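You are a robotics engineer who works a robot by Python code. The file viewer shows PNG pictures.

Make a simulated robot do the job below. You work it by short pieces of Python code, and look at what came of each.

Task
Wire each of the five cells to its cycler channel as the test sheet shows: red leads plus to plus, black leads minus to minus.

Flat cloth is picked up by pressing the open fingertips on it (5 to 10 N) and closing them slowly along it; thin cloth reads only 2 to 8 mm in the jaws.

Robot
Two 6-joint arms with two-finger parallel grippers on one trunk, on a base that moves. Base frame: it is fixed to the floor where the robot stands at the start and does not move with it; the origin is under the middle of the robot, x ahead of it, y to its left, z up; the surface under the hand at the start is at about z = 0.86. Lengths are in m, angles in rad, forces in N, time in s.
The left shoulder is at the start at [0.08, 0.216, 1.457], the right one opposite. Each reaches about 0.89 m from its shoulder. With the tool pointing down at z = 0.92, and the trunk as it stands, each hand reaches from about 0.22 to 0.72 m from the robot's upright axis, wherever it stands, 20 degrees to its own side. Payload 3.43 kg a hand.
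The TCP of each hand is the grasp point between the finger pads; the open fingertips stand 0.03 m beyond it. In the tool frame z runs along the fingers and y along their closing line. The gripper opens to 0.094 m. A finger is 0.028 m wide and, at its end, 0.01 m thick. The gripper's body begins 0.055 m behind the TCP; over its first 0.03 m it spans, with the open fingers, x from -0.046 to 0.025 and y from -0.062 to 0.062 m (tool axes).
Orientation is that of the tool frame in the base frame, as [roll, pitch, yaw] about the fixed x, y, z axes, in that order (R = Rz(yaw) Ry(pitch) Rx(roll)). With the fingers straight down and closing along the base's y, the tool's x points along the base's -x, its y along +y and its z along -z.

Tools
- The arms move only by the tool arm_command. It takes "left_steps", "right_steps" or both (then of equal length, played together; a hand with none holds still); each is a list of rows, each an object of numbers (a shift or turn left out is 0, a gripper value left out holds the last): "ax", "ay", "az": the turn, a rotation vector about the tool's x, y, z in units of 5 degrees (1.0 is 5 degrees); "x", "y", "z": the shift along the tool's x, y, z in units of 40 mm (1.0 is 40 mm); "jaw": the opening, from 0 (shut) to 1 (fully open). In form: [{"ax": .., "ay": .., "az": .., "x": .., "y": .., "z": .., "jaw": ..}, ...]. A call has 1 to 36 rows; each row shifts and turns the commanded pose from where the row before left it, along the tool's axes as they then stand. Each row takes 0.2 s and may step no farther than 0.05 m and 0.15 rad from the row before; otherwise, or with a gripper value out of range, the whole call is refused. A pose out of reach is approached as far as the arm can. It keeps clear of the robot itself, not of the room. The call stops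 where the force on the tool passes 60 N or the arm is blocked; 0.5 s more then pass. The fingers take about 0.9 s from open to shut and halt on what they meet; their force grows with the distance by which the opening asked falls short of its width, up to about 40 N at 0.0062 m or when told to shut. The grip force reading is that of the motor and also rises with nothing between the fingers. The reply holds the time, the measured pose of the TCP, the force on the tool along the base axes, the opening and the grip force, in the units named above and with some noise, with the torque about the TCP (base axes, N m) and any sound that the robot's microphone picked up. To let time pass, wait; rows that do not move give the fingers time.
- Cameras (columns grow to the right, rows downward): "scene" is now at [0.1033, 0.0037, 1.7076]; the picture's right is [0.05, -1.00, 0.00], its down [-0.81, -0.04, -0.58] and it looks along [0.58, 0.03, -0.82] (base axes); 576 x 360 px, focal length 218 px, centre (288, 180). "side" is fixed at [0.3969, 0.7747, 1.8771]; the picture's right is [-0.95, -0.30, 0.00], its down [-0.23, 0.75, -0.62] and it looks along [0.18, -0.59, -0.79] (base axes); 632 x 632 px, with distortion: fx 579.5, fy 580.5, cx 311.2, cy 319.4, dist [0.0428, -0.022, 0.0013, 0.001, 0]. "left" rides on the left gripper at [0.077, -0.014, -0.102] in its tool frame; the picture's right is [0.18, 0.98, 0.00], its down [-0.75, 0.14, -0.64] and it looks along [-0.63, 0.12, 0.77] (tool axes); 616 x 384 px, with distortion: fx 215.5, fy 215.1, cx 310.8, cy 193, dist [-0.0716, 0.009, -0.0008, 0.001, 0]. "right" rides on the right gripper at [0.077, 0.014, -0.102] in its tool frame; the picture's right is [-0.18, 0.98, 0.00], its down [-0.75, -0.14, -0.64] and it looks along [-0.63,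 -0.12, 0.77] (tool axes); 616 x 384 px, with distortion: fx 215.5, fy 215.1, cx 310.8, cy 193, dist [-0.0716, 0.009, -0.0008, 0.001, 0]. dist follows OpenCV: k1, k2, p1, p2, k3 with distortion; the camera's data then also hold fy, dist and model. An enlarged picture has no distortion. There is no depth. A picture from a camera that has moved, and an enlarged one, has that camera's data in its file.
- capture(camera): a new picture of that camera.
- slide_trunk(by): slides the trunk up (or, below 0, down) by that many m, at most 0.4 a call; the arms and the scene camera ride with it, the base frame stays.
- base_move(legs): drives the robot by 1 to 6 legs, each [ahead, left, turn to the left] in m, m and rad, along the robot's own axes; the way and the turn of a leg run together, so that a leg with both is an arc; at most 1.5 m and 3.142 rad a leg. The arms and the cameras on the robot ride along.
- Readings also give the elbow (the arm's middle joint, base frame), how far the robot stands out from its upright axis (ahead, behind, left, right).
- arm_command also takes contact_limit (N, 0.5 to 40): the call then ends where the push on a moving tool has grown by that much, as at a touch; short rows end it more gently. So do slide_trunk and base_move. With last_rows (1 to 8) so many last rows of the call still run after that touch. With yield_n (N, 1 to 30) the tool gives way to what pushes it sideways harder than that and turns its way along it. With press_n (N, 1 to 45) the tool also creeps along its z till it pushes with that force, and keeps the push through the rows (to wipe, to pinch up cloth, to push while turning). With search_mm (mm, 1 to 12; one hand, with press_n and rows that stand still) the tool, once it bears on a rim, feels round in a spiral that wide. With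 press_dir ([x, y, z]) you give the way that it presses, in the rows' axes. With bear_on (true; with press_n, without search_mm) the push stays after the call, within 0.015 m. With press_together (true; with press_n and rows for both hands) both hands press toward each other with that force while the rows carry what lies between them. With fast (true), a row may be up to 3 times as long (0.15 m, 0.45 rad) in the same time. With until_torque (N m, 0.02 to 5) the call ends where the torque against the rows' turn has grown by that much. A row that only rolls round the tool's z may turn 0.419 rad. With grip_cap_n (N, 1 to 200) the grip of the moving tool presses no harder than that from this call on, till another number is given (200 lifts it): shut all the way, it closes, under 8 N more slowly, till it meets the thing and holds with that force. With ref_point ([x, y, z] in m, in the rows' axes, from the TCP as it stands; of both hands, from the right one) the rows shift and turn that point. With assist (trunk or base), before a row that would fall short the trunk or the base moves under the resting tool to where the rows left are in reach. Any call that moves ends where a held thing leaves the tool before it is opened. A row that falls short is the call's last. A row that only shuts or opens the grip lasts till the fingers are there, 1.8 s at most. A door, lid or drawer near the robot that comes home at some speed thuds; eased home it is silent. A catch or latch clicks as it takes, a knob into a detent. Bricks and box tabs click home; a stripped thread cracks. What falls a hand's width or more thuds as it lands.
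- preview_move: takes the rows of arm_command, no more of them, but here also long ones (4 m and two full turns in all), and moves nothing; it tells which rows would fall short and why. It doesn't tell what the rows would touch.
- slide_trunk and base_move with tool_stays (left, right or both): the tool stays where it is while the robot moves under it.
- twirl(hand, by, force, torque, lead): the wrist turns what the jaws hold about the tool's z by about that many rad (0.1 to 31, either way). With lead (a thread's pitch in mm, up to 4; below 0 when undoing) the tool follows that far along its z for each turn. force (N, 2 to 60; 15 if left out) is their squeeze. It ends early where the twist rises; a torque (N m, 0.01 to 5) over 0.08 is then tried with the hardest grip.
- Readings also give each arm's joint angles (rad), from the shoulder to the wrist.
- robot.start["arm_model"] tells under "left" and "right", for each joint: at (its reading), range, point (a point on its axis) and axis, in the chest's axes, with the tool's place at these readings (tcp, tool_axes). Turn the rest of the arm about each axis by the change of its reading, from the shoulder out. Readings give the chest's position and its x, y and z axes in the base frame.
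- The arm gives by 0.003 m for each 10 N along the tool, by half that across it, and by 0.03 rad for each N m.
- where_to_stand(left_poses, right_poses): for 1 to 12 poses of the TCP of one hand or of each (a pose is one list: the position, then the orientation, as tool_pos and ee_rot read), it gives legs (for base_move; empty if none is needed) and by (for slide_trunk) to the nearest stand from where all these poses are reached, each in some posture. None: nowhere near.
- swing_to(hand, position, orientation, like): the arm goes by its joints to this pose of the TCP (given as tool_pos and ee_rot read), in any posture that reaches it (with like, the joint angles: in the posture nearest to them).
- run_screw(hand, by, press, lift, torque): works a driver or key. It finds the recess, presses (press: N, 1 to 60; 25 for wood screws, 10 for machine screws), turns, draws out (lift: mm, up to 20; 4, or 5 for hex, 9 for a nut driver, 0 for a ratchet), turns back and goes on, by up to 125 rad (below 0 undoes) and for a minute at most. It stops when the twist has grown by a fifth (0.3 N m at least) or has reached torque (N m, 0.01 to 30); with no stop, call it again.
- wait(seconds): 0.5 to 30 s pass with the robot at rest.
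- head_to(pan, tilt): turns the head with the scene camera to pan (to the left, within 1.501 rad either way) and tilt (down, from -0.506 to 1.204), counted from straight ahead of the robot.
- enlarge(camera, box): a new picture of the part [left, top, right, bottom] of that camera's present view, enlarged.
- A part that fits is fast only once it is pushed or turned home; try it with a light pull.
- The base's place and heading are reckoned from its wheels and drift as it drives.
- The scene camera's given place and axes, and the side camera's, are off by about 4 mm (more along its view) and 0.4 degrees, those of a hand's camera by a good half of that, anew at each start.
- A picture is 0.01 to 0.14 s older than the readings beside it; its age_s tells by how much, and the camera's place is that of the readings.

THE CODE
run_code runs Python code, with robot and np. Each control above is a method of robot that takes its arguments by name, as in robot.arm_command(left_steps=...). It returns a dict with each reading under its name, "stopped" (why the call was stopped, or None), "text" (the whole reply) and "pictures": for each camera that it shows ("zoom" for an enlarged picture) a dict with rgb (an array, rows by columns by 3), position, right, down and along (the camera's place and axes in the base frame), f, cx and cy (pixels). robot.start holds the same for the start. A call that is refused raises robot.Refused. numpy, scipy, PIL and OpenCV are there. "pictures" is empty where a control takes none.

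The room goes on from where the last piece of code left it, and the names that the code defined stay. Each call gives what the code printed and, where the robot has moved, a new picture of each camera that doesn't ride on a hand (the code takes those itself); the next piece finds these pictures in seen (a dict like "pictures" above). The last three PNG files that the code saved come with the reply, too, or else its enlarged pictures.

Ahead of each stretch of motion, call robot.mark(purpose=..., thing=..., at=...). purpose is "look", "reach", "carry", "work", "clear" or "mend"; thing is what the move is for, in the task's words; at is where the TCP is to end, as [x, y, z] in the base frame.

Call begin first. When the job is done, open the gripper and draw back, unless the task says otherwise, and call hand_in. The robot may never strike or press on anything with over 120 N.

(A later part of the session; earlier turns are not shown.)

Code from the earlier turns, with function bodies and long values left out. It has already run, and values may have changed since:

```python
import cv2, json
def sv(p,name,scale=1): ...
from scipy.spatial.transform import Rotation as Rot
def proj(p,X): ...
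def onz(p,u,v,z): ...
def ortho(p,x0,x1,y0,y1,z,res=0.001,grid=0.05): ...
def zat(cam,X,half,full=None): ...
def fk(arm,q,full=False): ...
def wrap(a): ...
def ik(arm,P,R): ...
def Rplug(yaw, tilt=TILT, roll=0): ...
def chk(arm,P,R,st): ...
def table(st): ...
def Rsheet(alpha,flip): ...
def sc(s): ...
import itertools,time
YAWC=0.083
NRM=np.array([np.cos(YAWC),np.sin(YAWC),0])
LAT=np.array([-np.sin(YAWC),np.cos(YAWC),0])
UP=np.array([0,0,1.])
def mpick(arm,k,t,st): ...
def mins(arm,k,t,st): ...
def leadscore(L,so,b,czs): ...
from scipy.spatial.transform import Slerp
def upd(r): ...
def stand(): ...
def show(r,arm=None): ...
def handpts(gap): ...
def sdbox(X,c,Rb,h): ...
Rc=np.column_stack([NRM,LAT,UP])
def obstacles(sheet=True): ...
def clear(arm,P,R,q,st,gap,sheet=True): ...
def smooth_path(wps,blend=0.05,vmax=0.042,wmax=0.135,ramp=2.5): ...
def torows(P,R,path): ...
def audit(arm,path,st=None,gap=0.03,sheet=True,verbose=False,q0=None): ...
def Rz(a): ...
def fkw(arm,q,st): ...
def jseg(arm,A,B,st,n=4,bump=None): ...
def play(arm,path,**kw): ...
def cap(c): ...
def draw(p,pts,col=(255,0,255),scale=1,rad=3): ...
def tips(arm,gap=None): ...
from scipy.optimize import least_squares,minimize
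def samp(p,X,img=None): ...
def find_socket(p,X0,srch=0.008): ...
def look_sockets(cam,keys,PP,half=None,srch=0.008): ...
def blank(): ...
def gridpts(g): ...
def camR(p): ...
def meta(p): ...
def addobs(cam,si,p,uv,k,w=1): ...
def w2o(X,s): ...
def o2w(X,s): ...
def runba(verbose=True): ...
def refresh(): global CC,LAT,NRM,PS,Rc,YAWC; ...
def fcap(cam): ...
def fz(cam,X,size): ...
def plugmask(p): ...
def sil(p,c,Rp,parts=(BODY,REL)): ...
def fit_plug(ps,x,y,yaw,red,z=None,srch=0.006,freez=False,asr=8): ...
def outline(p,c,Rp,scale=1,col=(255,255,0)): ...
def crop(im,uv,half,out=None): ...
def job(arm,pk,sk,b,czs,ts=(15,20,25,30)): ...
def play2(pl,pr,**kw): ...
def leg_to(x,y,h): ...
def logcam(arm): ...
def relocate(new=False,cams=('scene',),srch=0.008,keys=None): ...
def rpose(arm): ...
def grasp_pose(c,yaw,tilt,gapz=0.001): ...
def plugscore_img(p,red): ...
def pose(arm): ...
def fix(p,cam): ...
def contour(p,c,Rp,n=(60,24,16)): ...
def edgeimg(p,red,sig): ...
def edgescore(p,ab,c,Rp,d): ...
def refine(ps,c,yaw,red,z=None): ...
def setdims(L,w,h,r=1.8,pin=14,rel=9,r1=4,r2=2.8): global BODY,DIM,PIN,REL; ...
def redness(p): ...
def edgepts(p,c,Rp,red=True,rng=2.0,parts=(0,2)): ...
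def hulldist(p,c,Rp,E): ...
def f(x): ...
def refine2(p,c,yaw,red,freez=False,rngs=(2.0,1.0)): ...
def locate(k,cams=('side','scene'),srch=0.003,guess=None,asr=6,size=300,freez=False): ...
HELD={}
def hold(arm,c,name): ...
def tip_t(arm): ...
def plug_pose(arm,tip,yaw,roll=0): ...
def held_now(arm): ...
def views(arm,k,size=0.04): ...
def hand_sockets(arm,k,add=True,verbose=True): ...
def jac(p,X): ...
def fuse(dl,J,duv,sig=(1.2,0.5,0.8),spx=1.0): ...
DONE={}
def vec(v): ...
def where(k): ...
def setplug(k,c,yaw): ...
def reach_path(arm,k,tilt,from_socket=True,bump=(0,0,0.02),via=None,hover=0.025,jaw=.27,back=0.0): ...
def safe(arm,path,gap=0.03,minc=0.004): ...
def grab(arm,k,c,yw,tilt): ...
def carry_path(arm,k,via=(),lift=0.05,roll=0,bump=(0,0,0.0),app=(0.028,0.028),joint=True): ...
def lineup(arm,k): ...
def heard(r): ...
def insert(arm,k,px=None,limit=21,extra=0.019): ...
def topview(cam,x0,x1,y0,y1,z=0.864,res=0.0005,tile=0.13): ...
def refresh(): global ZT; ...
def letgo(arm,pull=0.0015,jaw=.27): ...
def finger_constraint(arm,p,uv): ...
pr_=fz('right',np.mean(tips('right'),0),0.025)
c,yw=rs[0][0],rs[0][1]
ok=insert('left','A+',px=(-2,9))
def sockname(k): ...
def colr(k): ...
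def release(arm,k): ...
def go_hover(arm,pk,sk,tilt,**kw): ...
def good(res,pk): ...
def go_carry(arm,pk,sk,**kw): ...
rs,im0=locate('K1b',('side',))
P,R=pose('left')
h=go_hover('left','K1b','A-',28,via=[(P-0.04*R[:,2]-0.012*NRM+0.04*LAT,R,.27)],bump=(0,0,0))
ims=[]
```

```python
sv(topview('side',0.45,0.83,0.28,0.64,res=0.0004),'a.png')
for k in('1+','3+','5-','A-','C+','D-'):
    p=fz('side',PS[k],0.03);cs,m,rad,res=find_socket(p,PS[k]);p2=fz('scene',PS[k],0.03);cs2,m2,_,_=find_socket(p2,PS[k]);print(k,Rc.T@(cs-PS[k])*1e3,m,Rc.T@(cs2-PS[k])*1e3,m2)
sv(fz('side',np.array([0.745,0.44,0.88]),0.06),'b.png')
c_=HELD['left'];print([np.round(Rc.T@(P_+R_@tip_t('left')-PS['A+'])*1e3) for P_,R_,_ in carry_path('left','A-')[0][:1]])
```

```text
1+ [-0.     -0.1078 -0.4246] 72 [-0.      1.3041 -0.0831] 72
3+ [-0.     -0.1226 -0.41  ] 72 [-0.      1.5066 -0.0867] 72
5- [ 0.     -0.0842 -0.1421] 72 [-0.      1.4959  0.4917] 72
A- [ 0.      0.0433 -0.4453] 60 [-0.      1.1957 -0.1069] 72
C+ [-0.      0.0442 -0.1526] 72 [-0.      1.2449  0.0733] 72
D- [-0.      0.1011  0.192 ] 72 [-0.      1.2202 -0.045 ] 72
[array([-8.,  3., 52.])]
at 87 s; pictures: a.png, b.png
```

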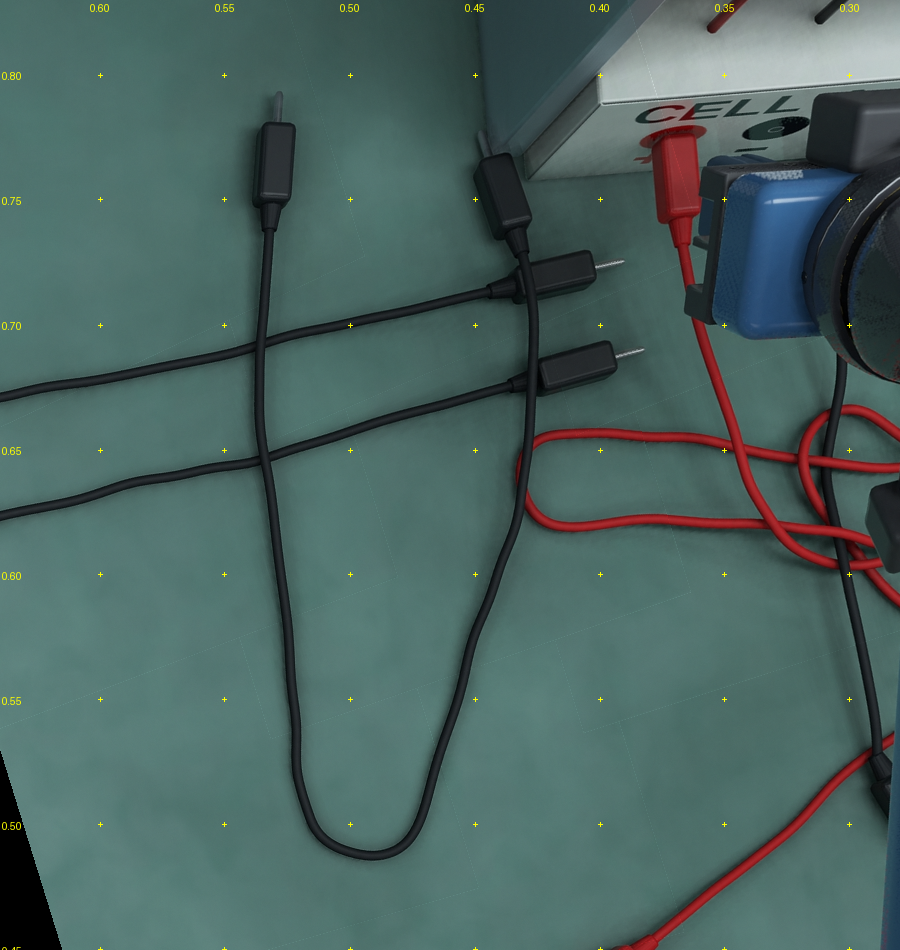

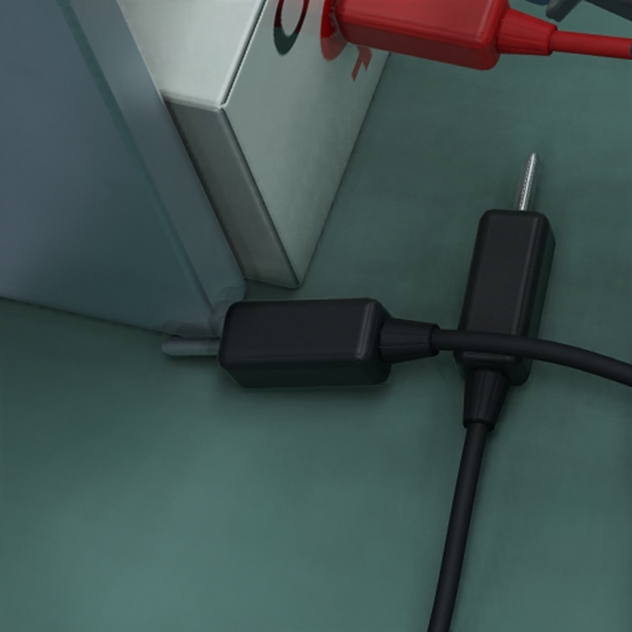

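```python
def fit6(ps,c,yaw,red,pitch=0,roll=0,rngs=(2.5,1.2,0.8)):
    x=np.r_[np.array(c)*1e3,np.degrees(yaw),pitch,roll]
    RR=lambda x:Rot.from_euler('ZYX',x[3:],degrees=True).as_matrix()
    for rng in rngs:
        Es=[edgepts(p,x[:3]*1e-3,RR(x),red,rng) for p in ps]
        def f(v):
            r=[hulldist(p,v[:3]*1e-3,RR(v),E)/ppm for p,(E,ppm) in zip(ps,Es) if len(E)>5]
            return np.r_[np.concatenate(r),(v[2]-c[2]*1e3)/20,(v[4]-pitch)/60,(v[5]-roll)/60]
        o=least_squares(f,x,loss='cauchy',f_scale=0.25);x=o.x
    return x[:3]*1e-3,RR(x),x[3:],int((np.abs(o.fun)<0.4).sum())
X=np.array([0.752,0.44,0.868]);ps=[fz(c_,X,0.05) for c_ in('side','scene','left')]
c1,R1_,ang,n=fit6(ps[:1],X,np.radians(18),False,pitch=6);print(c1,ang,n)
rs,imk=locate('K2a',('side',));c2,y2=rs[0][:2];rs,imk=locate('K2b',('side',));c3,y3=rs[0][:2]
print('corner',onz(ps[0],*(lambda p:(0,0))(0),0.86) if 0 else '')
pb=fz('side',np.array([0.745,0.44,0.88]),0.06)
print('panel corner',onz(pb,297,287,0.860),'wall front inner',onz(pb,243,281,0.860),'wall outer',onz(pb,215,338,0.86),onz(pb,0,298,0.86))
sv(np.hstack([crop(outline(p,c1,R1_),proj(p,c1),180,480) for p in ps]),'a.png');sv(fcap('left'),'b.png',1.5)
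```

```text
[0.7465 0.4438 0.8779] [13.7979 11.7653  3.1352] 53
  K2a side [0.7183 0.4203 0.8665] -77.5 fill 0.92 edges 51 res 0.23
  K2b side [0.6815 0.4123 0.8665] -75.1 fill 0.90 edges 32 res 0.20
corner 
panel corner [0.7595 0.4282 0.86  ] wall front inner [0.7701 0.4302 0.86  ] wall outer [0.7702 0.4424 0.86  ] [0.8136 0.4473 0.86  ]
at 87 s; pictures: a.png, b.png
```

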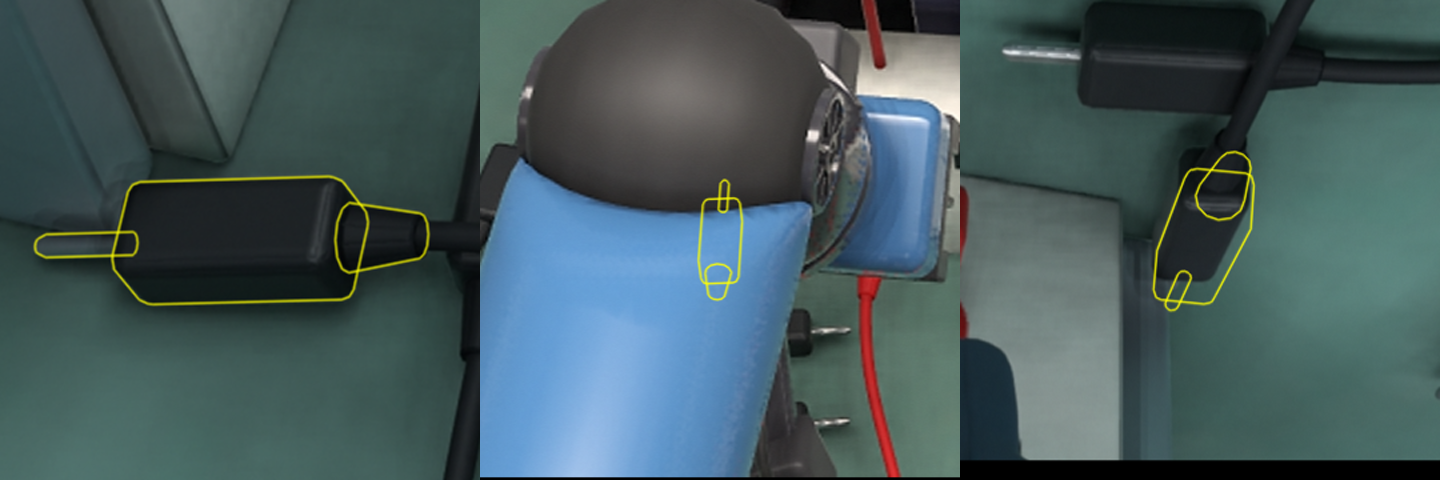

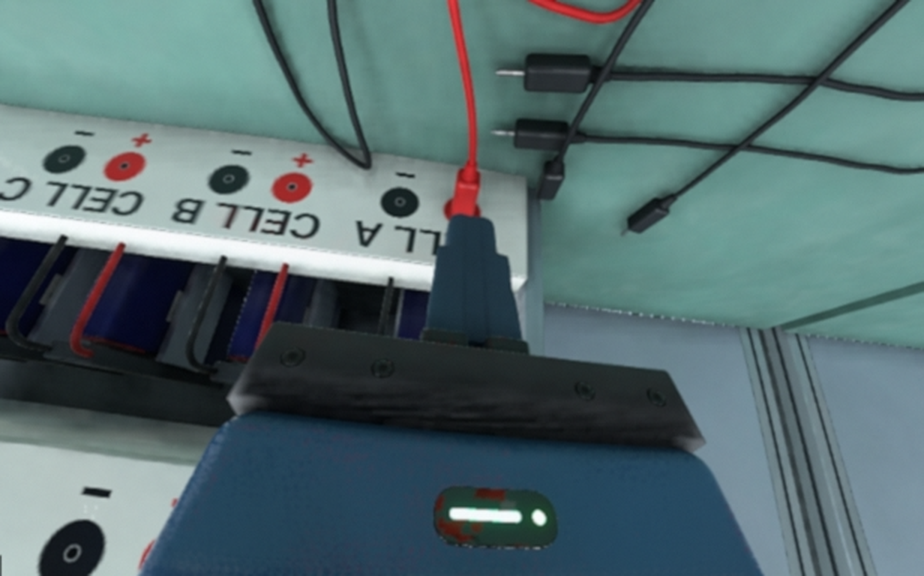

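```python
c1,R1_,ang,n=fit6([ps[0],ps[2]],np.array([0.7505,0.4405,0.869]),np.radians(15),False,pitch=10);print(c1,ang,n)
sv(np.hstack([crop(outline(p,c1,R1_),proj(p,c1),180,400) for p in (ps[0],ps[2])]),'a.png')
rs,_=locate('K2a',('left',));print(rs[0][0]-c2)
def fingerpts(gap,ds=0.002):
    pts=[]
    for sy in(1,-1):
        for z in np.arange(.03,-.03,-ds):
            th=.010 if z>.005 else .015
            for x in np.arange(-.014,.0141,ds):
                for y in(0,th/2,th):
                    if z>.0295 or abs(x)>.0135 or y!=th/2: pts.append((x,sy*(gap/2+y),z))
    return np.array(pts)
ob2={'panel':(np.array([0.7595,0.4282,0.901])+NRM*.03-LAT*.2,Rc,np.array([.03,.2,.041])),
     'wall':(np.array([0.7702,0.4424,1.0])+NRM*.1-LAT*.006,Rc,np.array([.1,.006,.17])),
     'K2a':(c2,Rz(np.degrees(y2)),np.array([.0155,.0065,.0065])),'K2arel':(c2-0.02*np.array([np.cos(y2),np.sin(y2),0]),Rz(np.degrees(y2)),np.array([.006,.004,.004])),
     'A+':(PS['A+']-NRM*.02,Rc,np.array([.021,.0065,.0065]))}
gx,gz=np.meshgrid(np.arange(-.015,.0151,.001),np.arange(-.005,.0051,.001));face=np.stack([gx.ravel(),0*gx.ravel(),gz.ravel()],1)@R1_.T+c1
best=[];t0=time.time()
FP=fingerpts(0.018)
for dyaw in(0,-8,-16):
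  for tl in(18,25,32,40):
    R=Rplug(np.radians(ang[0]+dyaw),np.radians(tl));F0=FP@R.T
    for s_ in np.arange(-.020,-.003,.002):
      for h_ in np.arange(.001,.014,.002):
        for t_ in (0,0.0015):
          d_=np.array([np.cos(np.radians(ang[0])),np.sin(np.radians(ang[0])),0]);tip=np.array([c1[0],c1[1],.86+h_+.014*np.sin(np.radians(tl))])+s_*d_+t_*np.cross(UP,d_);P=tip-.03*R[:,2]
          ft=(face-P)@R;area=((np.abs(ft[:,0])<.014)&(ft[:,2]<.03)).sum()
          if area<25: continue
          cl={k:sdbox(F0+P,*o).min() for k,o in ob2.items()};best.append((min(cl.values()),area,dyaw,tl,s_,h_,t_,min(cl,key=cl.get)))
for thr in(0.0,0.001,0.002,0.003):
    b=[x for x in best if x[0]>thr];print(thr,sorted(b,key=lambda x:-x[1])[:3])
print(time.time()-t0)
```

```text
[0.7499 0.4408 0.8686] [16.9718  4.6076  5.4209] 57
  K2a left [0.7179 0.424  0.8665] -77.5 fill 0.94 edges 41 res 0.10
[-0.0004  0.0038  0.    ]
0.0 [(np.float64(0.00010079283768523253), np.int64(208), -16, 18, np.float64(-0.004000000000000014), np.float64(0.001), 0, 'panel'), (np.float64(0.0004186319263688003), np.int64(203), -16, 18, np.float64(-0.004000000000000014), np.float64(0.001), 0.0015, 'panel'), (np.float64(0.0020553786994552334), np.int64(189), -16, 18, np.float64(-0.006000000000000012), np.float64(0.001), 0, 'panel')]
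0.001 [(np.float64(0.0020553786994552334), np.int64(189), -16, 18, np.float64(-0.006000000000000012), np.float64(0.001), 0, 'panel'), (np.float64(0.0020557639666007876), np.int64(184), -16, 18, np.float64(-0.006000000000000012), np.float64(0.001), 0.0015, 'K2a'), (np.float64(0.0016952745225507562), np.int64(167), -8, 18, np.float64(-0.00800000000000001), np.float64(0.001), 0, 'panel')]
0.002 [(np.float64(0.0020553786994552334), np.int64(189), -16, 18, np.float64(-0.006000000000000012), np.float64(0.001), 0, 'panel'), (np.float64(0.0020557639666007876), np.int64(184), -16, 18, np.float64(-0.006000000000000012), np.float64(0.001), 0.0015, 'K2a'), (np.float64(0.002013113611234331), np.int64(164), -8, 18, np.float64(-0.00800000000000001), np.float64(0.001), 0.0015, 'panel')]
0.003 [(np.float64(0.0030032056957456504), np.int64(55), -16, 40, np.float64(-0.004000000000000014), np.float64(0.005), 0.0015, 'panel'), (np.float64(0.0030032056957456504), np.int64(36), -16, 40, np.float64(-0.004000000000000014), np.float64(0.007), 0.0015, 'panel'), (np.float64(0.003286522958715274), np.int64(30), -16, 32, np.float64(-0.006000000000000012), np.float64(0.007), 0, 'K2a')]
1.103606939315796
at 87 s; pictures: a.png
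```

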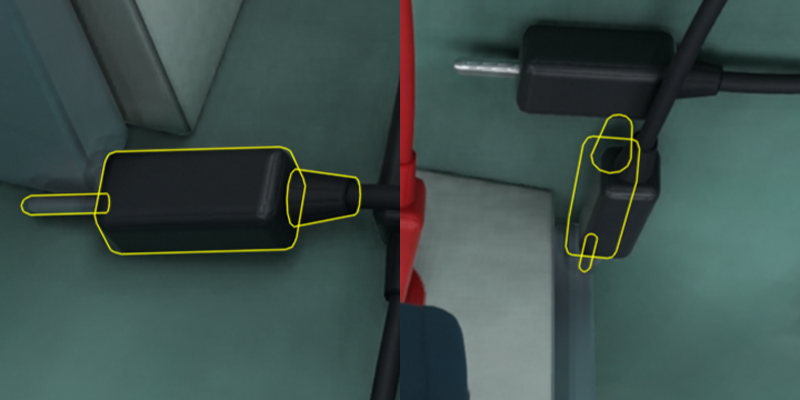

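```python
relocate(True,('scene',),0.008)
def plug_clear(arm,path):
    h=HELD[arm];y=np.array([0,1,0.]);z=np.cross(h['a'],y)
    pts=np.array([h['c']+h['a']*a+y*b+z*c for a in(-.0155,.0155) for b in(-.0065,.0065) for c in(-.0065,.0065)]+[h['c']+h['a']*.0295,h['c']+h['a']*.022])
    ob=obstacles(False)['cycler'];P,R=pose(arm);seq=[(P,R)]+[(a,b) for a,b,_ in path];out=[]
    for i in range(len(seq)-1):
        out.append(min(sdbox((pts@seq[i][1].T+seq[i][0])*(1-t)+(pts@seq[i+1][1].T+seq[i+1][0])*t,*ob).min() for t in(.33,.66,1)))
    return np.array(out)
def go_carry(arm,pk,sk,skip=0,**kw):
    pth,Ppre=carry_path(arm,sk,**kw);pc=plug_clear(arm,pth);print('  plug to cycler (mm)',np.round(pc*1e3).astype(int))
    if pc[skip:-4].min()<0.014 or pc[skip:].min()<0.005: print('  too near');return None
    if not safe(arm,pth,0.013): return None
    robot.mark(purpose='carry',thing=colr(pk)+' lead to '+sockname(sk),at=vec(Ppre))
    r=play(arm,pth);show(r,arm)
    if r['stopped']: return None
    return lineup(arm,sk)
d=hand_sockets('left','A-')
cK=c1+np.array([-0.0004,0.0038,0]);yK=np.radians(9.);TK=np.radians(18);RK=Rplug(yK,TK);dK=np.array([np.cos(yK),np.sin(yK),0])
tipK=np.array([cK[0],cK[1],0.86+0.0012+0.014*np.sin(TK)])-0.0075*dK+0.0005*np.cross(UP,dK);GK=tipK-0.03*RK[:,2]
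print('front corner to panel',min(((PS['A+']+d)-(GK+RK@[-.014,y_,.03]))@NRM for y_ in(-.011,-.021))*1e3)
P,R=pose('left');Hk=GK-0.03*RK[:,2]
pth=smooth_path([(P,R,.24),(GK-0.06*RK[:,2],RK,.24),(Hk,RK,.24)],vmax=0.025,blend=0.02)
if safe('left',pth):
    robot.mark(purpose='mend',thing='black lead for cell A (its plug fell by the cycler corner)',at=vec(GK))
    r=play('left',pth);show(r,'left')
    d=hand_sockets('left','A+');p=fz('left',cK,0.04);p_s=fz('side',cK,0.05)
    cc,RR_,an,n=fit6([p],cK,np.radians(17),False,pitch=5,roll=3);print(cc,an,n)
    c4,y4,n4,e4=refine2(p,cK,np.radians(17),False);print(c4,np.degrees(y4),n4)
    sv(outline(p,cc,RR_,2),'a.png')
```

```text
scene 19 sockets
grid [0.7814 0.1536 0.8998 0.0861 0.1943 0.1077] sd [1.1463 0.9152 0.7065 3.1327 0.1507 0.0681]
scene [ 2.906  -0.5554  2.4334 -0.7389 -3.391  -2.2671] rms 0.5282872303015549
side [-2.5907  0.8568  3.837   1.4221 -1.2019 -1.2671] rms 0.23804268076039642
left [-0.5649 -0.8485 -4.0675  2.1809  1.9423 -0.9661] rms 0.32888368818770225
right [ 0.0955  0.6525 -2.272   0.2754  0.9927 -2.9052] rms 0.4808367498151074
{0: array([0., 0., 0.]), 1: array([-0.0338,  1.306 ,  0.0924]), 2: array([-1.3686,  2.4173,  0.679 ]), 3: array([ 0.0824, -2.1959, -2.4471]), 4: array([ 0.0154, -0.9247, -1.5484])}
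  hand sees [('A-', 72, np.float64(12.15)), ('B+', 72, np.float64(12.11)), ('B-', 72, np.float64(12.15))] shift n,l,z [-1.3011  1.375   0.7428]
front corner to panel -1.3747606918236095
  rows 6 joint margin 0.72 (2, array([-0.02,  0.26,  0.  ,  1.39, -0.02, -1.29,  0.06])) reach 0.077 jump 0.11 {'cycler/fing': (0.009, 5), 'cycler/body': (0.002, 5), 'table': (0.03, 5)}
t 88.5 stopped: None
  left [0.7244 0.4392 0.9236] [-3.137  0.314 -2.982] F [0.4, -0.7, 0.2] T [-0.04, 0.03, 0.02] gap 0.0232 0.1 q [ 0.01  0.34  0.    1.18 -0.01 -1.21  0.05]
  stand [0.1346 0.1557 0.0998 1.5022] ["left joints allow a turn about the tool's z of: [2.967, -2.967]"]
  hand sees [('A+', 44, np.float64(12.18)), ('A-', 72, np.float64(12.21)), ('B+', 72, np.float64(12.13))] shift n,l,z [-1.5692 -0.7554  0.7698]
[0.7443 0.4417 0.8736] [14.2313 12.7259 -0.101 ] 56
[0.7507 0.4435 0.8686] 13.113161209454855 35
at 89 s; pictures: scene, side, a.png
```

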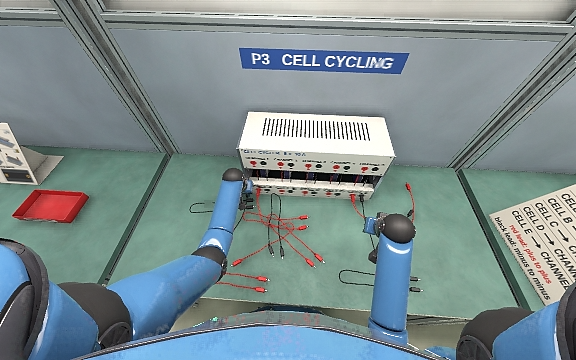

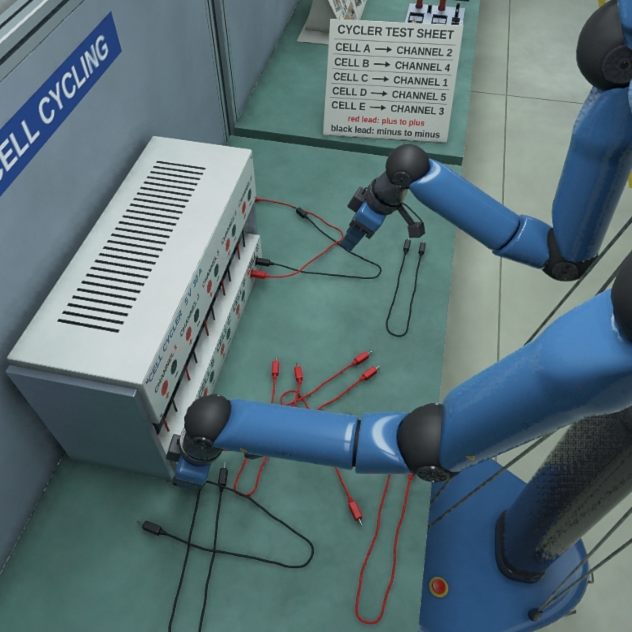

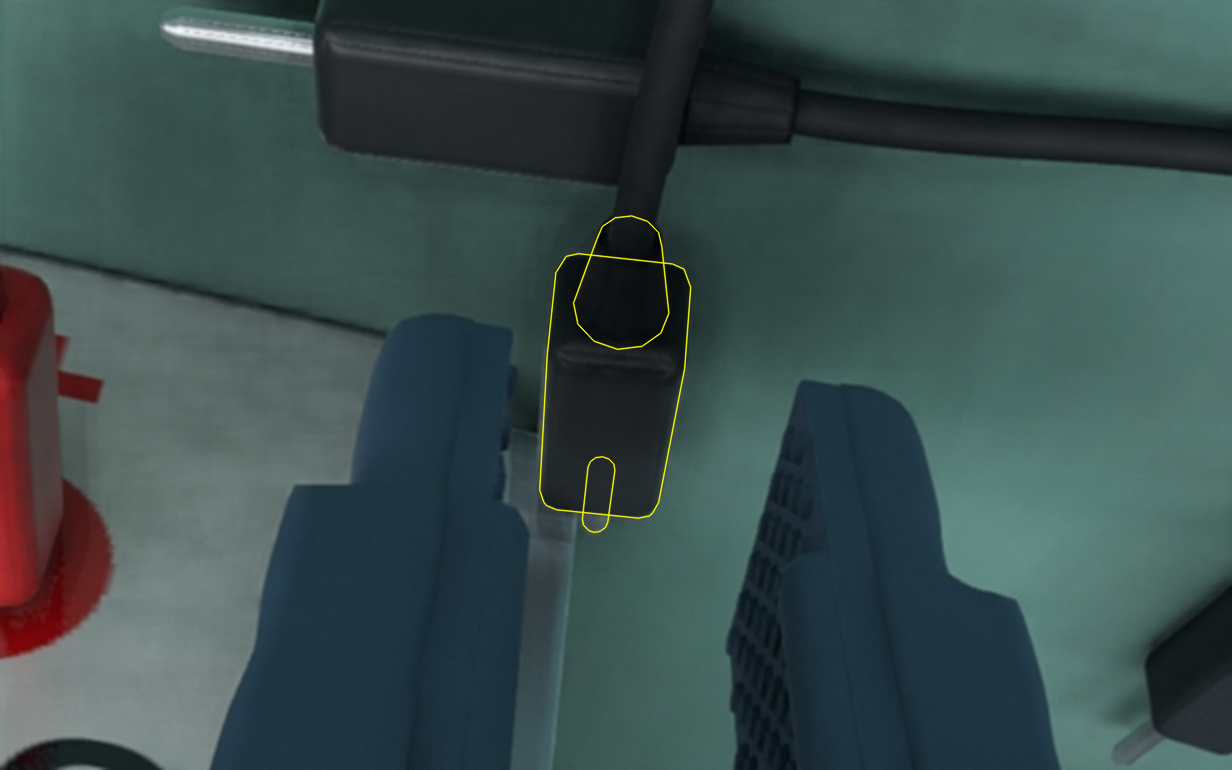

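```python
def fit_rest(ps,c,yaw,red,pitch,shifts):
    x=np.r_[np.array(c[:2])*1e3,np.degrees(yaw),pitch]
    def unp(x):
        pt=np.radians(x[3]);return np.array([x[0]*1e-3,x[1]*1e-3,0.86+0.0135*abs(np.sin(pt))+0.0045*np.cos(pt)+0.002]),Rot.from_euler('ZY',x[2:4],degrees=True).as_matrix()
    for rng in(2.5,1.2,.8):
        c_,R_=unp(x);Es=[edgepts(p,c_+s,R_,red,rng) for p,s in zip(ps,shifts)]
        def f(v):
            c_,R_=unp(v);return np.concatenate([hulldist(p,c_+s,R_,E)/ppm for p,s,(E,ppm) in zip(ps,shifts,Es)])
        o=least_squares(f,x,loss='cauchy',f_scale=.25);x=o.x
    return (*unp(x),x[2:],int((np.abs(o.fun)<.4).sum()))
cH,RH,aH,n=fit_rest([p],[0.749,0.443],np.radians(14),False,11,[0]);print('hand',cH,aH,n)
cS,RS_,aS,n=fit_rest([ps[0]],[0.749,0.441],np.radians(15),False,11,[0]);print('side',cS,aS,n)
rs,imk=locate('K2a',('left',),size=400);c2h,y2h=rs[0][:2]
pn=PS['A+']+d
ob2={'panel':(pn+NRM*.03+LAT*(0.043-.2)+[0,0,0],Rc,np.array([.03,.2,.042])),'K2a':(c2h,Rz(np.degrees(y2h)),np.array([.0155,.0065,.0065])),
     'wall':(pn+NRM*.112+LAT*.049+[0,0,.1],Rc,np.array([.1,.006,.17])),'plug':(cH,RH,np.array([.0155,.0065,.0065]))}
FP=fingerpts(0.0232);out=[]
for yk in(6,9,12):
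  for tl in(18,22):
    R=Rplug(np.radians(yk),np.radians(tl));d_=np.array([np.cos(np.radians(yk)),np.sin(np.radians(yk)),0])
    for s_ in np.arange(-.012,-.005,.0005):
      for h_ in(.0012,.003):
        tip=np.array([cH[0],cH[1],.86+h_+.014*np.sin(np.radians(tl))])+s_*d_;P=tip-.03*R[:,2]
        cl={k:round(float(sdbox(FP@R.T+P,*o).min()*1e3),1) for k,o in ob2.items()};out.append((min(cl.values()),yk,tl,round(s_,4),h_,cl))
for o in sorted(out,key=lambda x:-x[0])[:6]: print(o)
sv(np.hstack([imk,crop(outline(p,cH,RH),proj(p,cH),150,400),crop(outline(ps[0],cS,RS_),proj(ps[0],cS),180,400)]),'a.png')
```

```text
hand [0.7491 0.4431 0.8687] [14.2948  9.6745] 47
side [0.7498 0.4406 0.8686] [14.4306  9.4057] 46
  K2a left [0.7168 0.4214 0.8665] -77.5 fill 0.95 edges 44 res 0.13
(1.6, 12, 18, np.float64(-0.0115), 0.003, {'panel': 1.7, 'K2a': 1.6, 'wall': 14.4, 'plug': 4.5})
(1.5, 6, 18, np.float64(-0.0095), 0.003, {'panel': 1.9, 'K2a': 1.5, 'wall': 14.1, 'plug': 2.8})
(1.5, 9, 18, np.float64(-0.0105), 0.003, {'panel': 1.8, 'K2a': 1.5, 'wall': 14.3, 'plug': 3.7})
(1.5, 12, 22, np.float64(-0.011), 0.003, {'panel': 1.5, 'K2a': 1.5, 'wall': 14.2, 'plug': 4.5})
(1.4, 6, 18, np.float64(-0.009), 0.0012, {'panel': 1.4, 'K2a': 1.4, 'wall': 13.6, 'plug': 2.8})
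(1.4, 6, 18, np.float64(-0.009), 0.003, {'panel': 1.4, 'K2a': 2.0, 'wall': 13.6, 'plug': 2.9})
at 89 s; pictures: a.png
```

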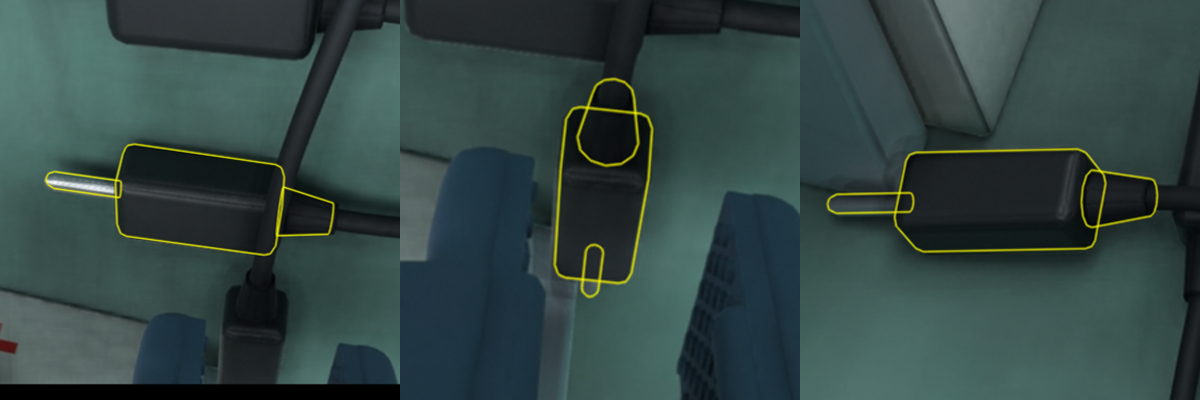

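```python
yK=np.radians(9.);RK=Rplug(yK,TK);dK=np.array([np.cos(yK),np.sin(yK),0])
tipK=np.array([cH[0],cH[1],0.86+0.002+0.014*np.sin(TK)])-0.0103*dK+0.0003*np.cross(UP,dK);GK=tipK-0.03*RK[:,2]
robot.mark(purpose='mend',thing='black lead for cell A: pick up its fallen plug',at=vec(GK))
pth=[(GK-s*RK[:,2],RK,None) for s in(0.026,0.021,0.016,0.011,0.007,0.003,0.0)]
r=play('left',pth,contact_limit=4);show(r,'left');print((pose('left')[0]-GK)*1e3)
im1=fz('left',cH,0.035)['rgb']
if not r['stopped']:
    r=upd(robot.arm_command(left_steps=[{'jaw':0}]));show(r,'left')
    P,R=pose('left');ct=R.T@(cH-P);ct[1]=0;tl=np.arcsin(-R[2,0])+np.radians(9.5)
    HELD['left']=dict(c=ct,a=np.array([-np.cos(tl),0,np.sin(tl)]),tilt=tl,name='K1b');print(HELD['left'])
    p=fz('left',cH,0.035);sv(np.hstack([im1,outline(p,*held_now('left'))]),'a.png')
else: sv(im1,'a.png')
```

```text
t 90.2 stopped: stopped in row 6 (left hand): the force on the tool changed by as much as was asked; the commanded pose now lies on the row's line, as far along as the tool got
  left [0.7283 0.4396 0.9043] [-3.137  0.314 -2.984] F [1.7, -0.3, -0.1] T [-0.01, -0.01, -0.01] gap 0.0232 0.0 q [ 0.01  0.36  0.    1.09 -0.01 -1.13  0.05]
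  stand [0.1364 0.1556 0.0997 1.5023] ["left joints allow a turn about the tool's z of: [2.967, -2.967]", "stopped in row 6 (left hand): the force on the tool changed by as much as was asked; the commanded pose now lies on the row's line, as far along as the tool got"]
[-2.5013 -1.0988  9.8258]
at 90 s; pictures: scene, side, a.png
```

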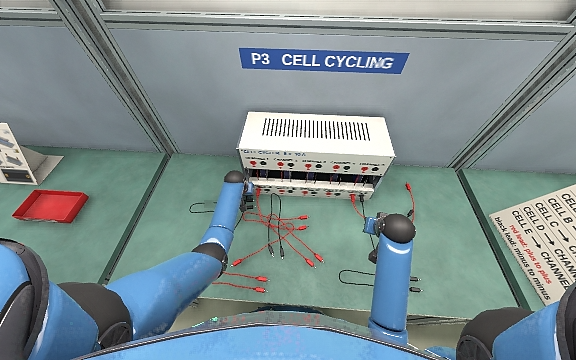

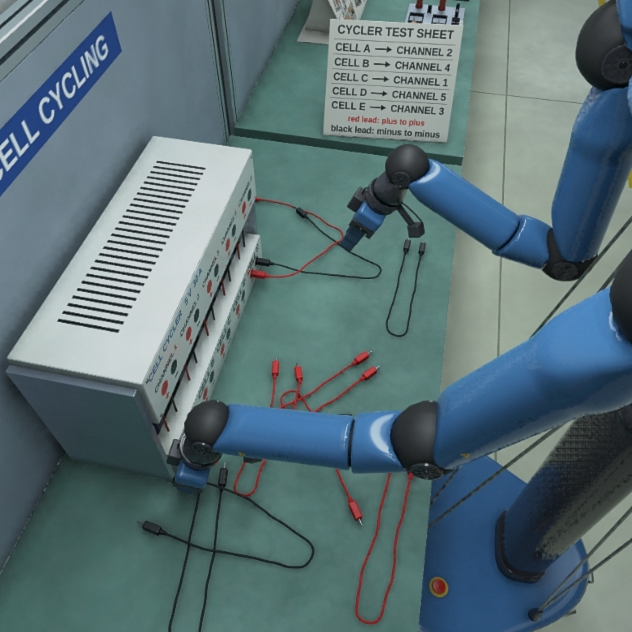

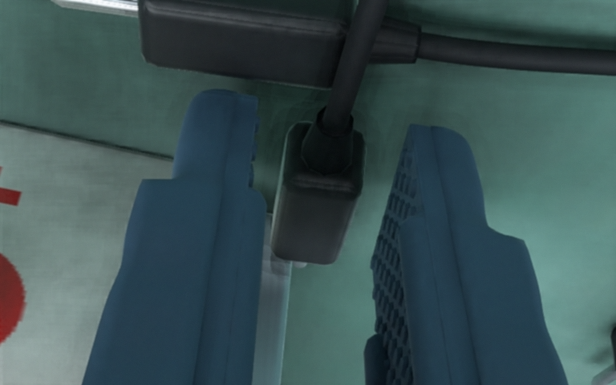

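```python
rs,imk=locate('K2a',('left',),size=400,guess=(c2h,y2h));print('K2a before',c2h,np.degrees(y2h))
rs3,imk3=locate('K2b',('left',),size=400);
p=fz('left',cH,0.04);cH2,RH2,aH2,n=fit_rest([p],cH,np.radians(14.3),False,9.5,[0]);print('K1b',cH2,aH2,n,'before',cH)
d=hand_sockets('left','A+',add=False)
print(np.array(tips('left')))
sv(np.hstack([imk,imk3]),'a.png')
sv(np.hstack([fz('side',np.array([0.745,0.43,0.97]),0.07)['rgb'],cv2.resize(fz('scene',np.array([0.745,0.42,0.95]),0.07)['rgb'],(1011,632))]),'b.png')
sv(fcap('left'),'c.png',1.5)
```

```text
K2a left [0.7163 0.4215 0.8665] -77.9 fill 0.99 edges 29 res 0.16
K2a before [0.7168 0.4214 0.8665] -77.45381466610536
  K2b left [0.6792 0.4132 0.8665] -76.3 fill 0.94 edges 19 res 0.36
K1b [0.7491 0.4441 0.8687] [10.91  9.8 ] 51 before [0.7491 0.4431 0.8687]
  hand sees [('A+', 43, np.float64(12.16)), ('A-', 72, np.float64(12.2)), ('B+', 72, np.float64(12.13))] shift n,l,z [-1.5164 -0.4686  0.4486]
[[0.7513 0.4312 0.8805]
 [0.7477 0.4542 0.8804]
 [0.725  0.4271 0.8719]
 [0.7214 0.45   0.8718]]
at 90 s; pictures: a.png, b.png, c.png
```

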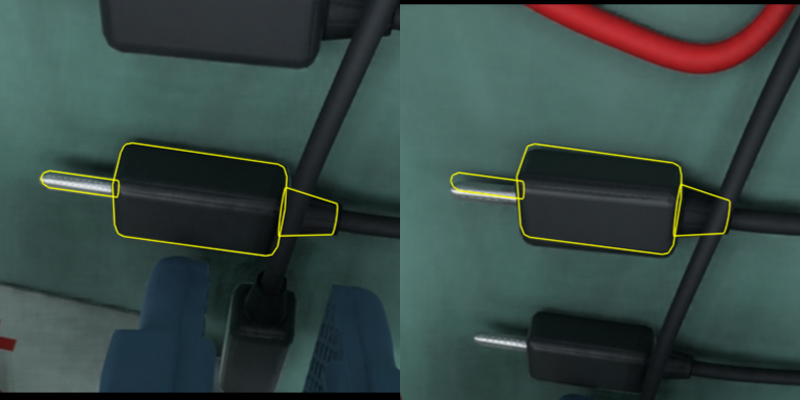

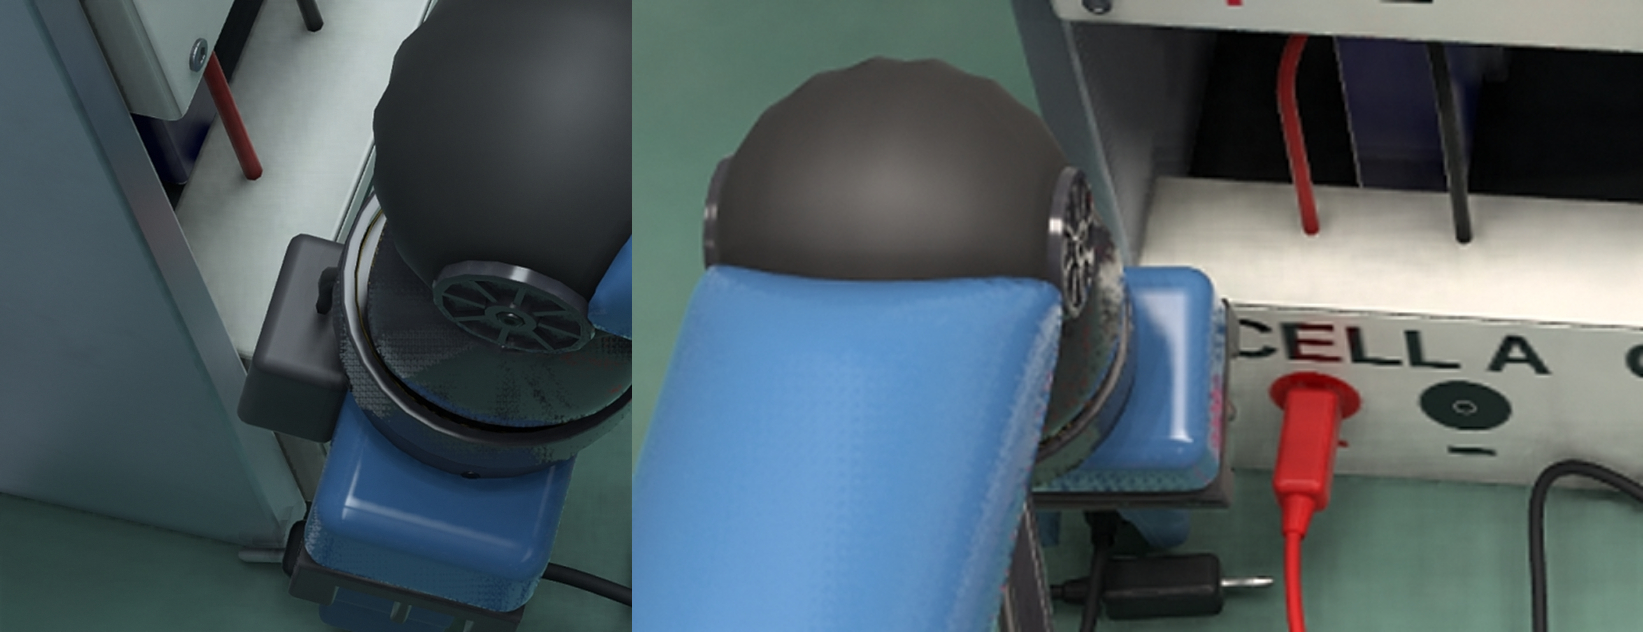

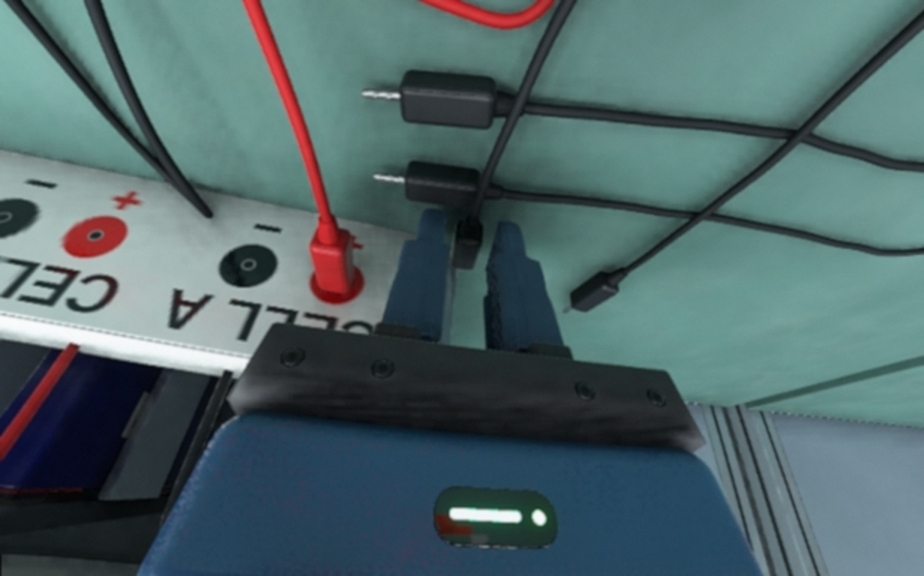

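```python
P,R=pose('left')
rows=torows(P,R,[(P+0.003*R[:,2]+[0,0.001,0],R,None)])+[{'x':0.0}]*3
r=upd(robot.arm_command(left_steps=rows,contact_limit=8));show(r,'left');print(r.get('left_mean force'),(pose('left')[0]-GK)*1e3)
sv(fz('left',cH,0.035),'a.png')
```

```text
t 91.2 stopped: None
  left [0.7275 0.4396 0.9024] [-3.138  0.315 -2.985] F [-0.2, 0.0, 0.1] T [-0.03, -0.01, 0.04] gap 0.0232 0.1 q [ 0.01  0.36  0.    1.07 -0.01 -1.12  0.05]
  stand [0.1347 0.1546 0.0998 1.5024] ["left joints allow a turn about the tool's z of: [2.967, -2.967]"]
[-0.07, -0.13, 0.2] [-2.5307 -0.4406  7.3747]
at 91 s; pictures: scene, side, a.png
```

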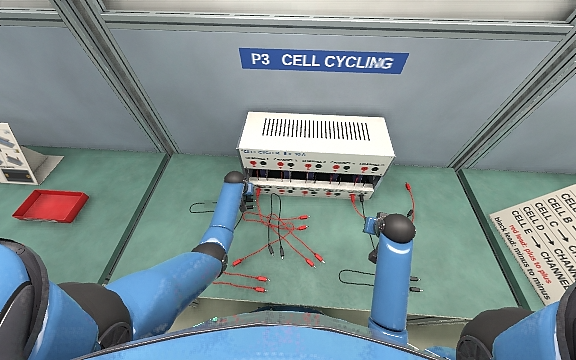

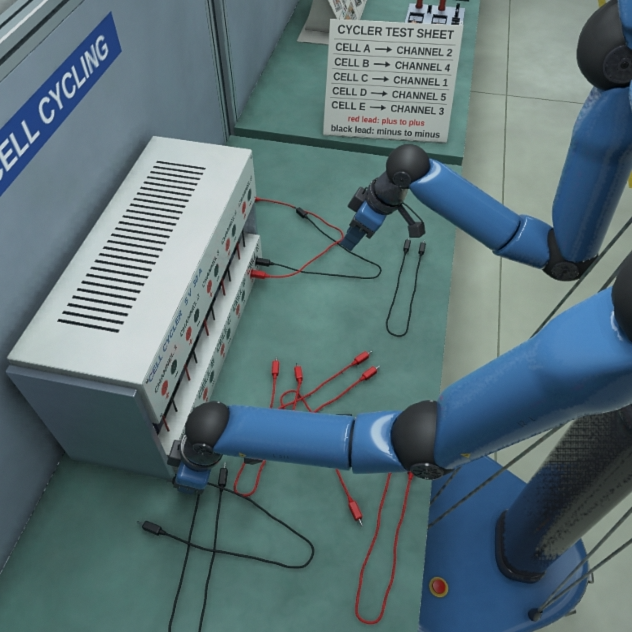

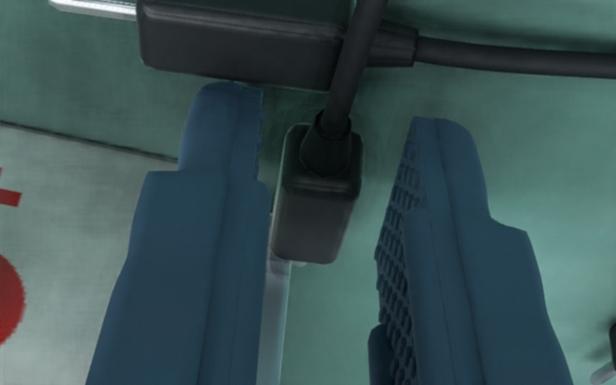

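```python
pth=[(GK-s*RK[:,2]-0.0003*NRM,RK,None) for s in(0.0045,0.002,0.0)]
r=play('left',pth,contact_limit=6);show(r,'left');print((pose('left')[0]-GK)*1e3)
im1=fz('left',cH,0.035)['rgb']
if not r['stopped']:
    r=upd(robot.arm_command(left_steps=[{'jaw':0}]));show(r,'left')
    P,R=pose('left');ct=R.T@(cH-P);ct[1]=0;tl=np.arcsin(-R[2,0])+np.radians(9.6)
    HELD['left']=dict(c=ct,a=np.array([-np.cos(tl),0,np.sin(tl)]),tilt=tl,name='K1b');print(HELD['left'])
    p=fz('left',cH,0.035);sv(np.hstack([im1,outline(p,*held_now('left'))]),'a.png')
else: sv(im1,'a.png')
```

```text
t 92.2 stopped: None
  left [0.7303 0.4408 0.8939] [ 3.134  0.316 -2.984] F [-0.3, 0.5, 0.4] T [0.0, 0.01, -0.02] gap 0.0232 0.1 q [ 0.01  0.38  0.    1.02 -0.02 -1.09  0.05]
  stand [0.1351 0.1547 0.0998 1.5024] ["left joints allow a turn about the tool's z of: [2.967, -2.967]"]
[ 0.3774  0.2682 -0.2539]
t 93.0 stopped: None
  left [0.7292 0.4413 0.8956] [ 3.134  0.316 -2.984] F [0.6, 1.1, 0.2] T [0.01, 0.05, 0.0] gap 0.0127 39.6 q [ 0.01  0.38  0.    1.02 -0.02 -1.09  0.05]
  stand [0.135  0.155  0.0999 1.5024] ["left joints allow a turn about the tool's z of: [2.967, -2.967]"]
{'c': array([-0.0111,  0.    ,  0.0315]), 'a': array([-0.8856,  0.    ,  0.4645]), 'tilt': np.float64(0.48311730039788436), 'name': 'K1b'}
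at 93 s; pictures: scene, side, a.png
```

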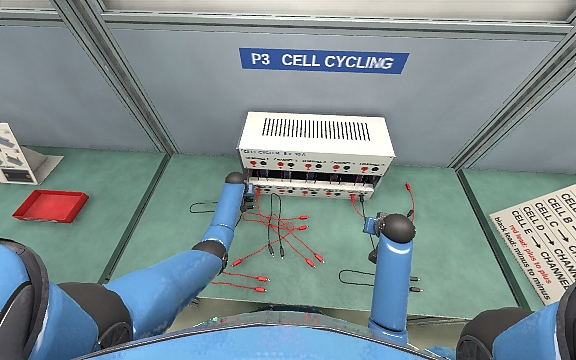

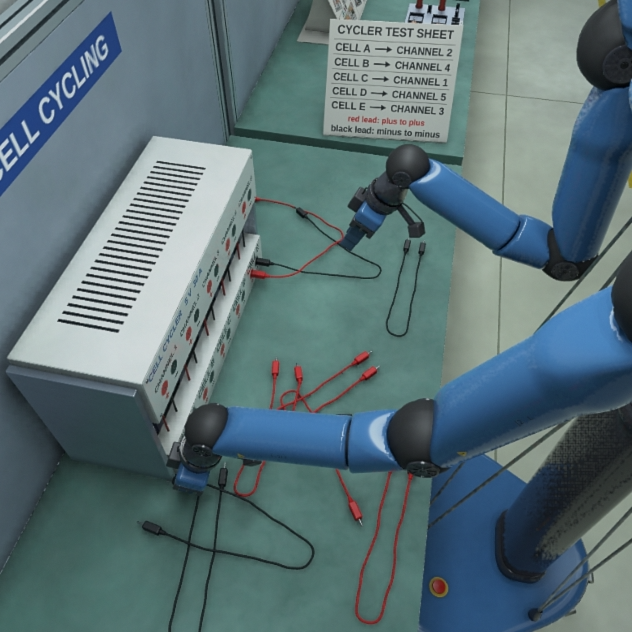

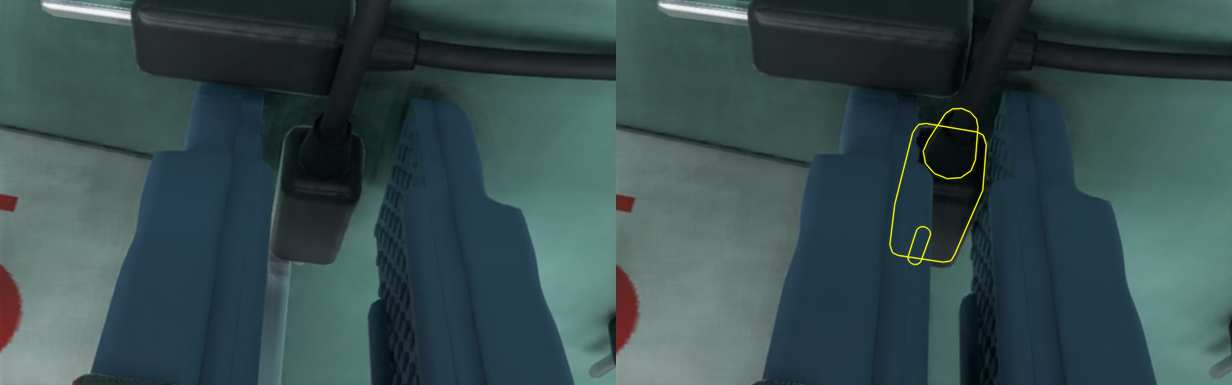

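```python
P,R=pose('left');Ppre,Rpre=plug_pose('left',PS['A-']-0.008*NRM,YAWC)
Rm=Slerp([0,1],Rot.from_matrix([R,Rpre]))(0.5).as_matrix()
pth=smooth_path([(P,R),(P-0.028*R[:,2]+0.003*LAT,R),(P-0.052*NRM+0.003*LAT+[0,0,.07],Rm),(Ppre-0.025*NRM+[0,0,.04],Rpre),(Ppre-0.008*NRM,Rpre),(Ppre,Rpre)],vmax=0.022,blend=0.015)
pc=plug_clear('left',pth);print(np.round(pc*1e3));print([np.round(Rc.T@(a+b@tip_t('left')-PS['A+'])*1e3).tolist() for a,b,_ in pth])
if safe('left',pth,0.013):
    robot.mark(purpose='carry',thing='black lead to cell A minus',at=vec(Ppre))
    r=play('left',pth);show(r,'left')
    im=lineup('left','A-');c_,Rp=held_now('left');p=fz('side',c_,0.03);sv(np.hstack([im,crop(outline(p,c_,Rp),proj(p,c_+0.01*NRM),200)]),'a.png')
```

```text
[-2. -1. -0.  7. 15. 25. 29. 30. 32. 29. 20. 12.  8.]
[[20.0, 60.0, -32.0], [16.0, 61.0, -20.0], [5.0, 62.0, -1.0], [-9.0, 62.0, 16.0], [-23.0, 60.0, 32.0], [-29.0, 41.0, 39.0], [-30.0, 20.0, 39.0], [-31.0, -2.0, 39.0], [-32.0, -24.0, 40.0], [-29.0, -40.0, 29.0], [-20.0, -40.0, 10.0], [-12.0, -40.0, 0.0], [-8.0, -40.0, 0.0]]
  rows 13 joint margin 0.72 (4, array([ 0.02,  0.16,  0.  ,  1.52, -0.  , -1.29,  0.  ])) reach 0.057 jump 0.14 {'cycler/fing': (0.006, 0), 'cycler/body': (-0.002, 0), 'table': (0.006, 0)}
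t 96.1 stopped: None
  left [0.7036 0.3434 0.9234] [-3.136  0.48  -3.056] F [-0.3, 0.8, -0.1] T [-0.01, 0.03, 0.01] gap 0.0127 39.5 q [-0.2   0.18  0.    1.36 -0.09 -1.06  0.2 ]
  stand [0.135  0.1545 0.0998 1.5024] ["left joints allow a turn about the tool's z of: [3.142, -2.793]"]
  hand sees [('B+', 72, np.float64(12.14)), ('B-', 72, np.float64(12.17))] shift n,l,z [-1.8234 -0.0523  0.5696]
  socket - tip (n,l,z) [ 6.7357 -0.7626  0.5579] axis [-0.1814 -0.1809]
  side: disc edges 67 px/mm [[-12.8, -4.6, -2.2], [-2.6, 11.8, -6.4]]
at 96 s; pictures: scene, side, a.png
```

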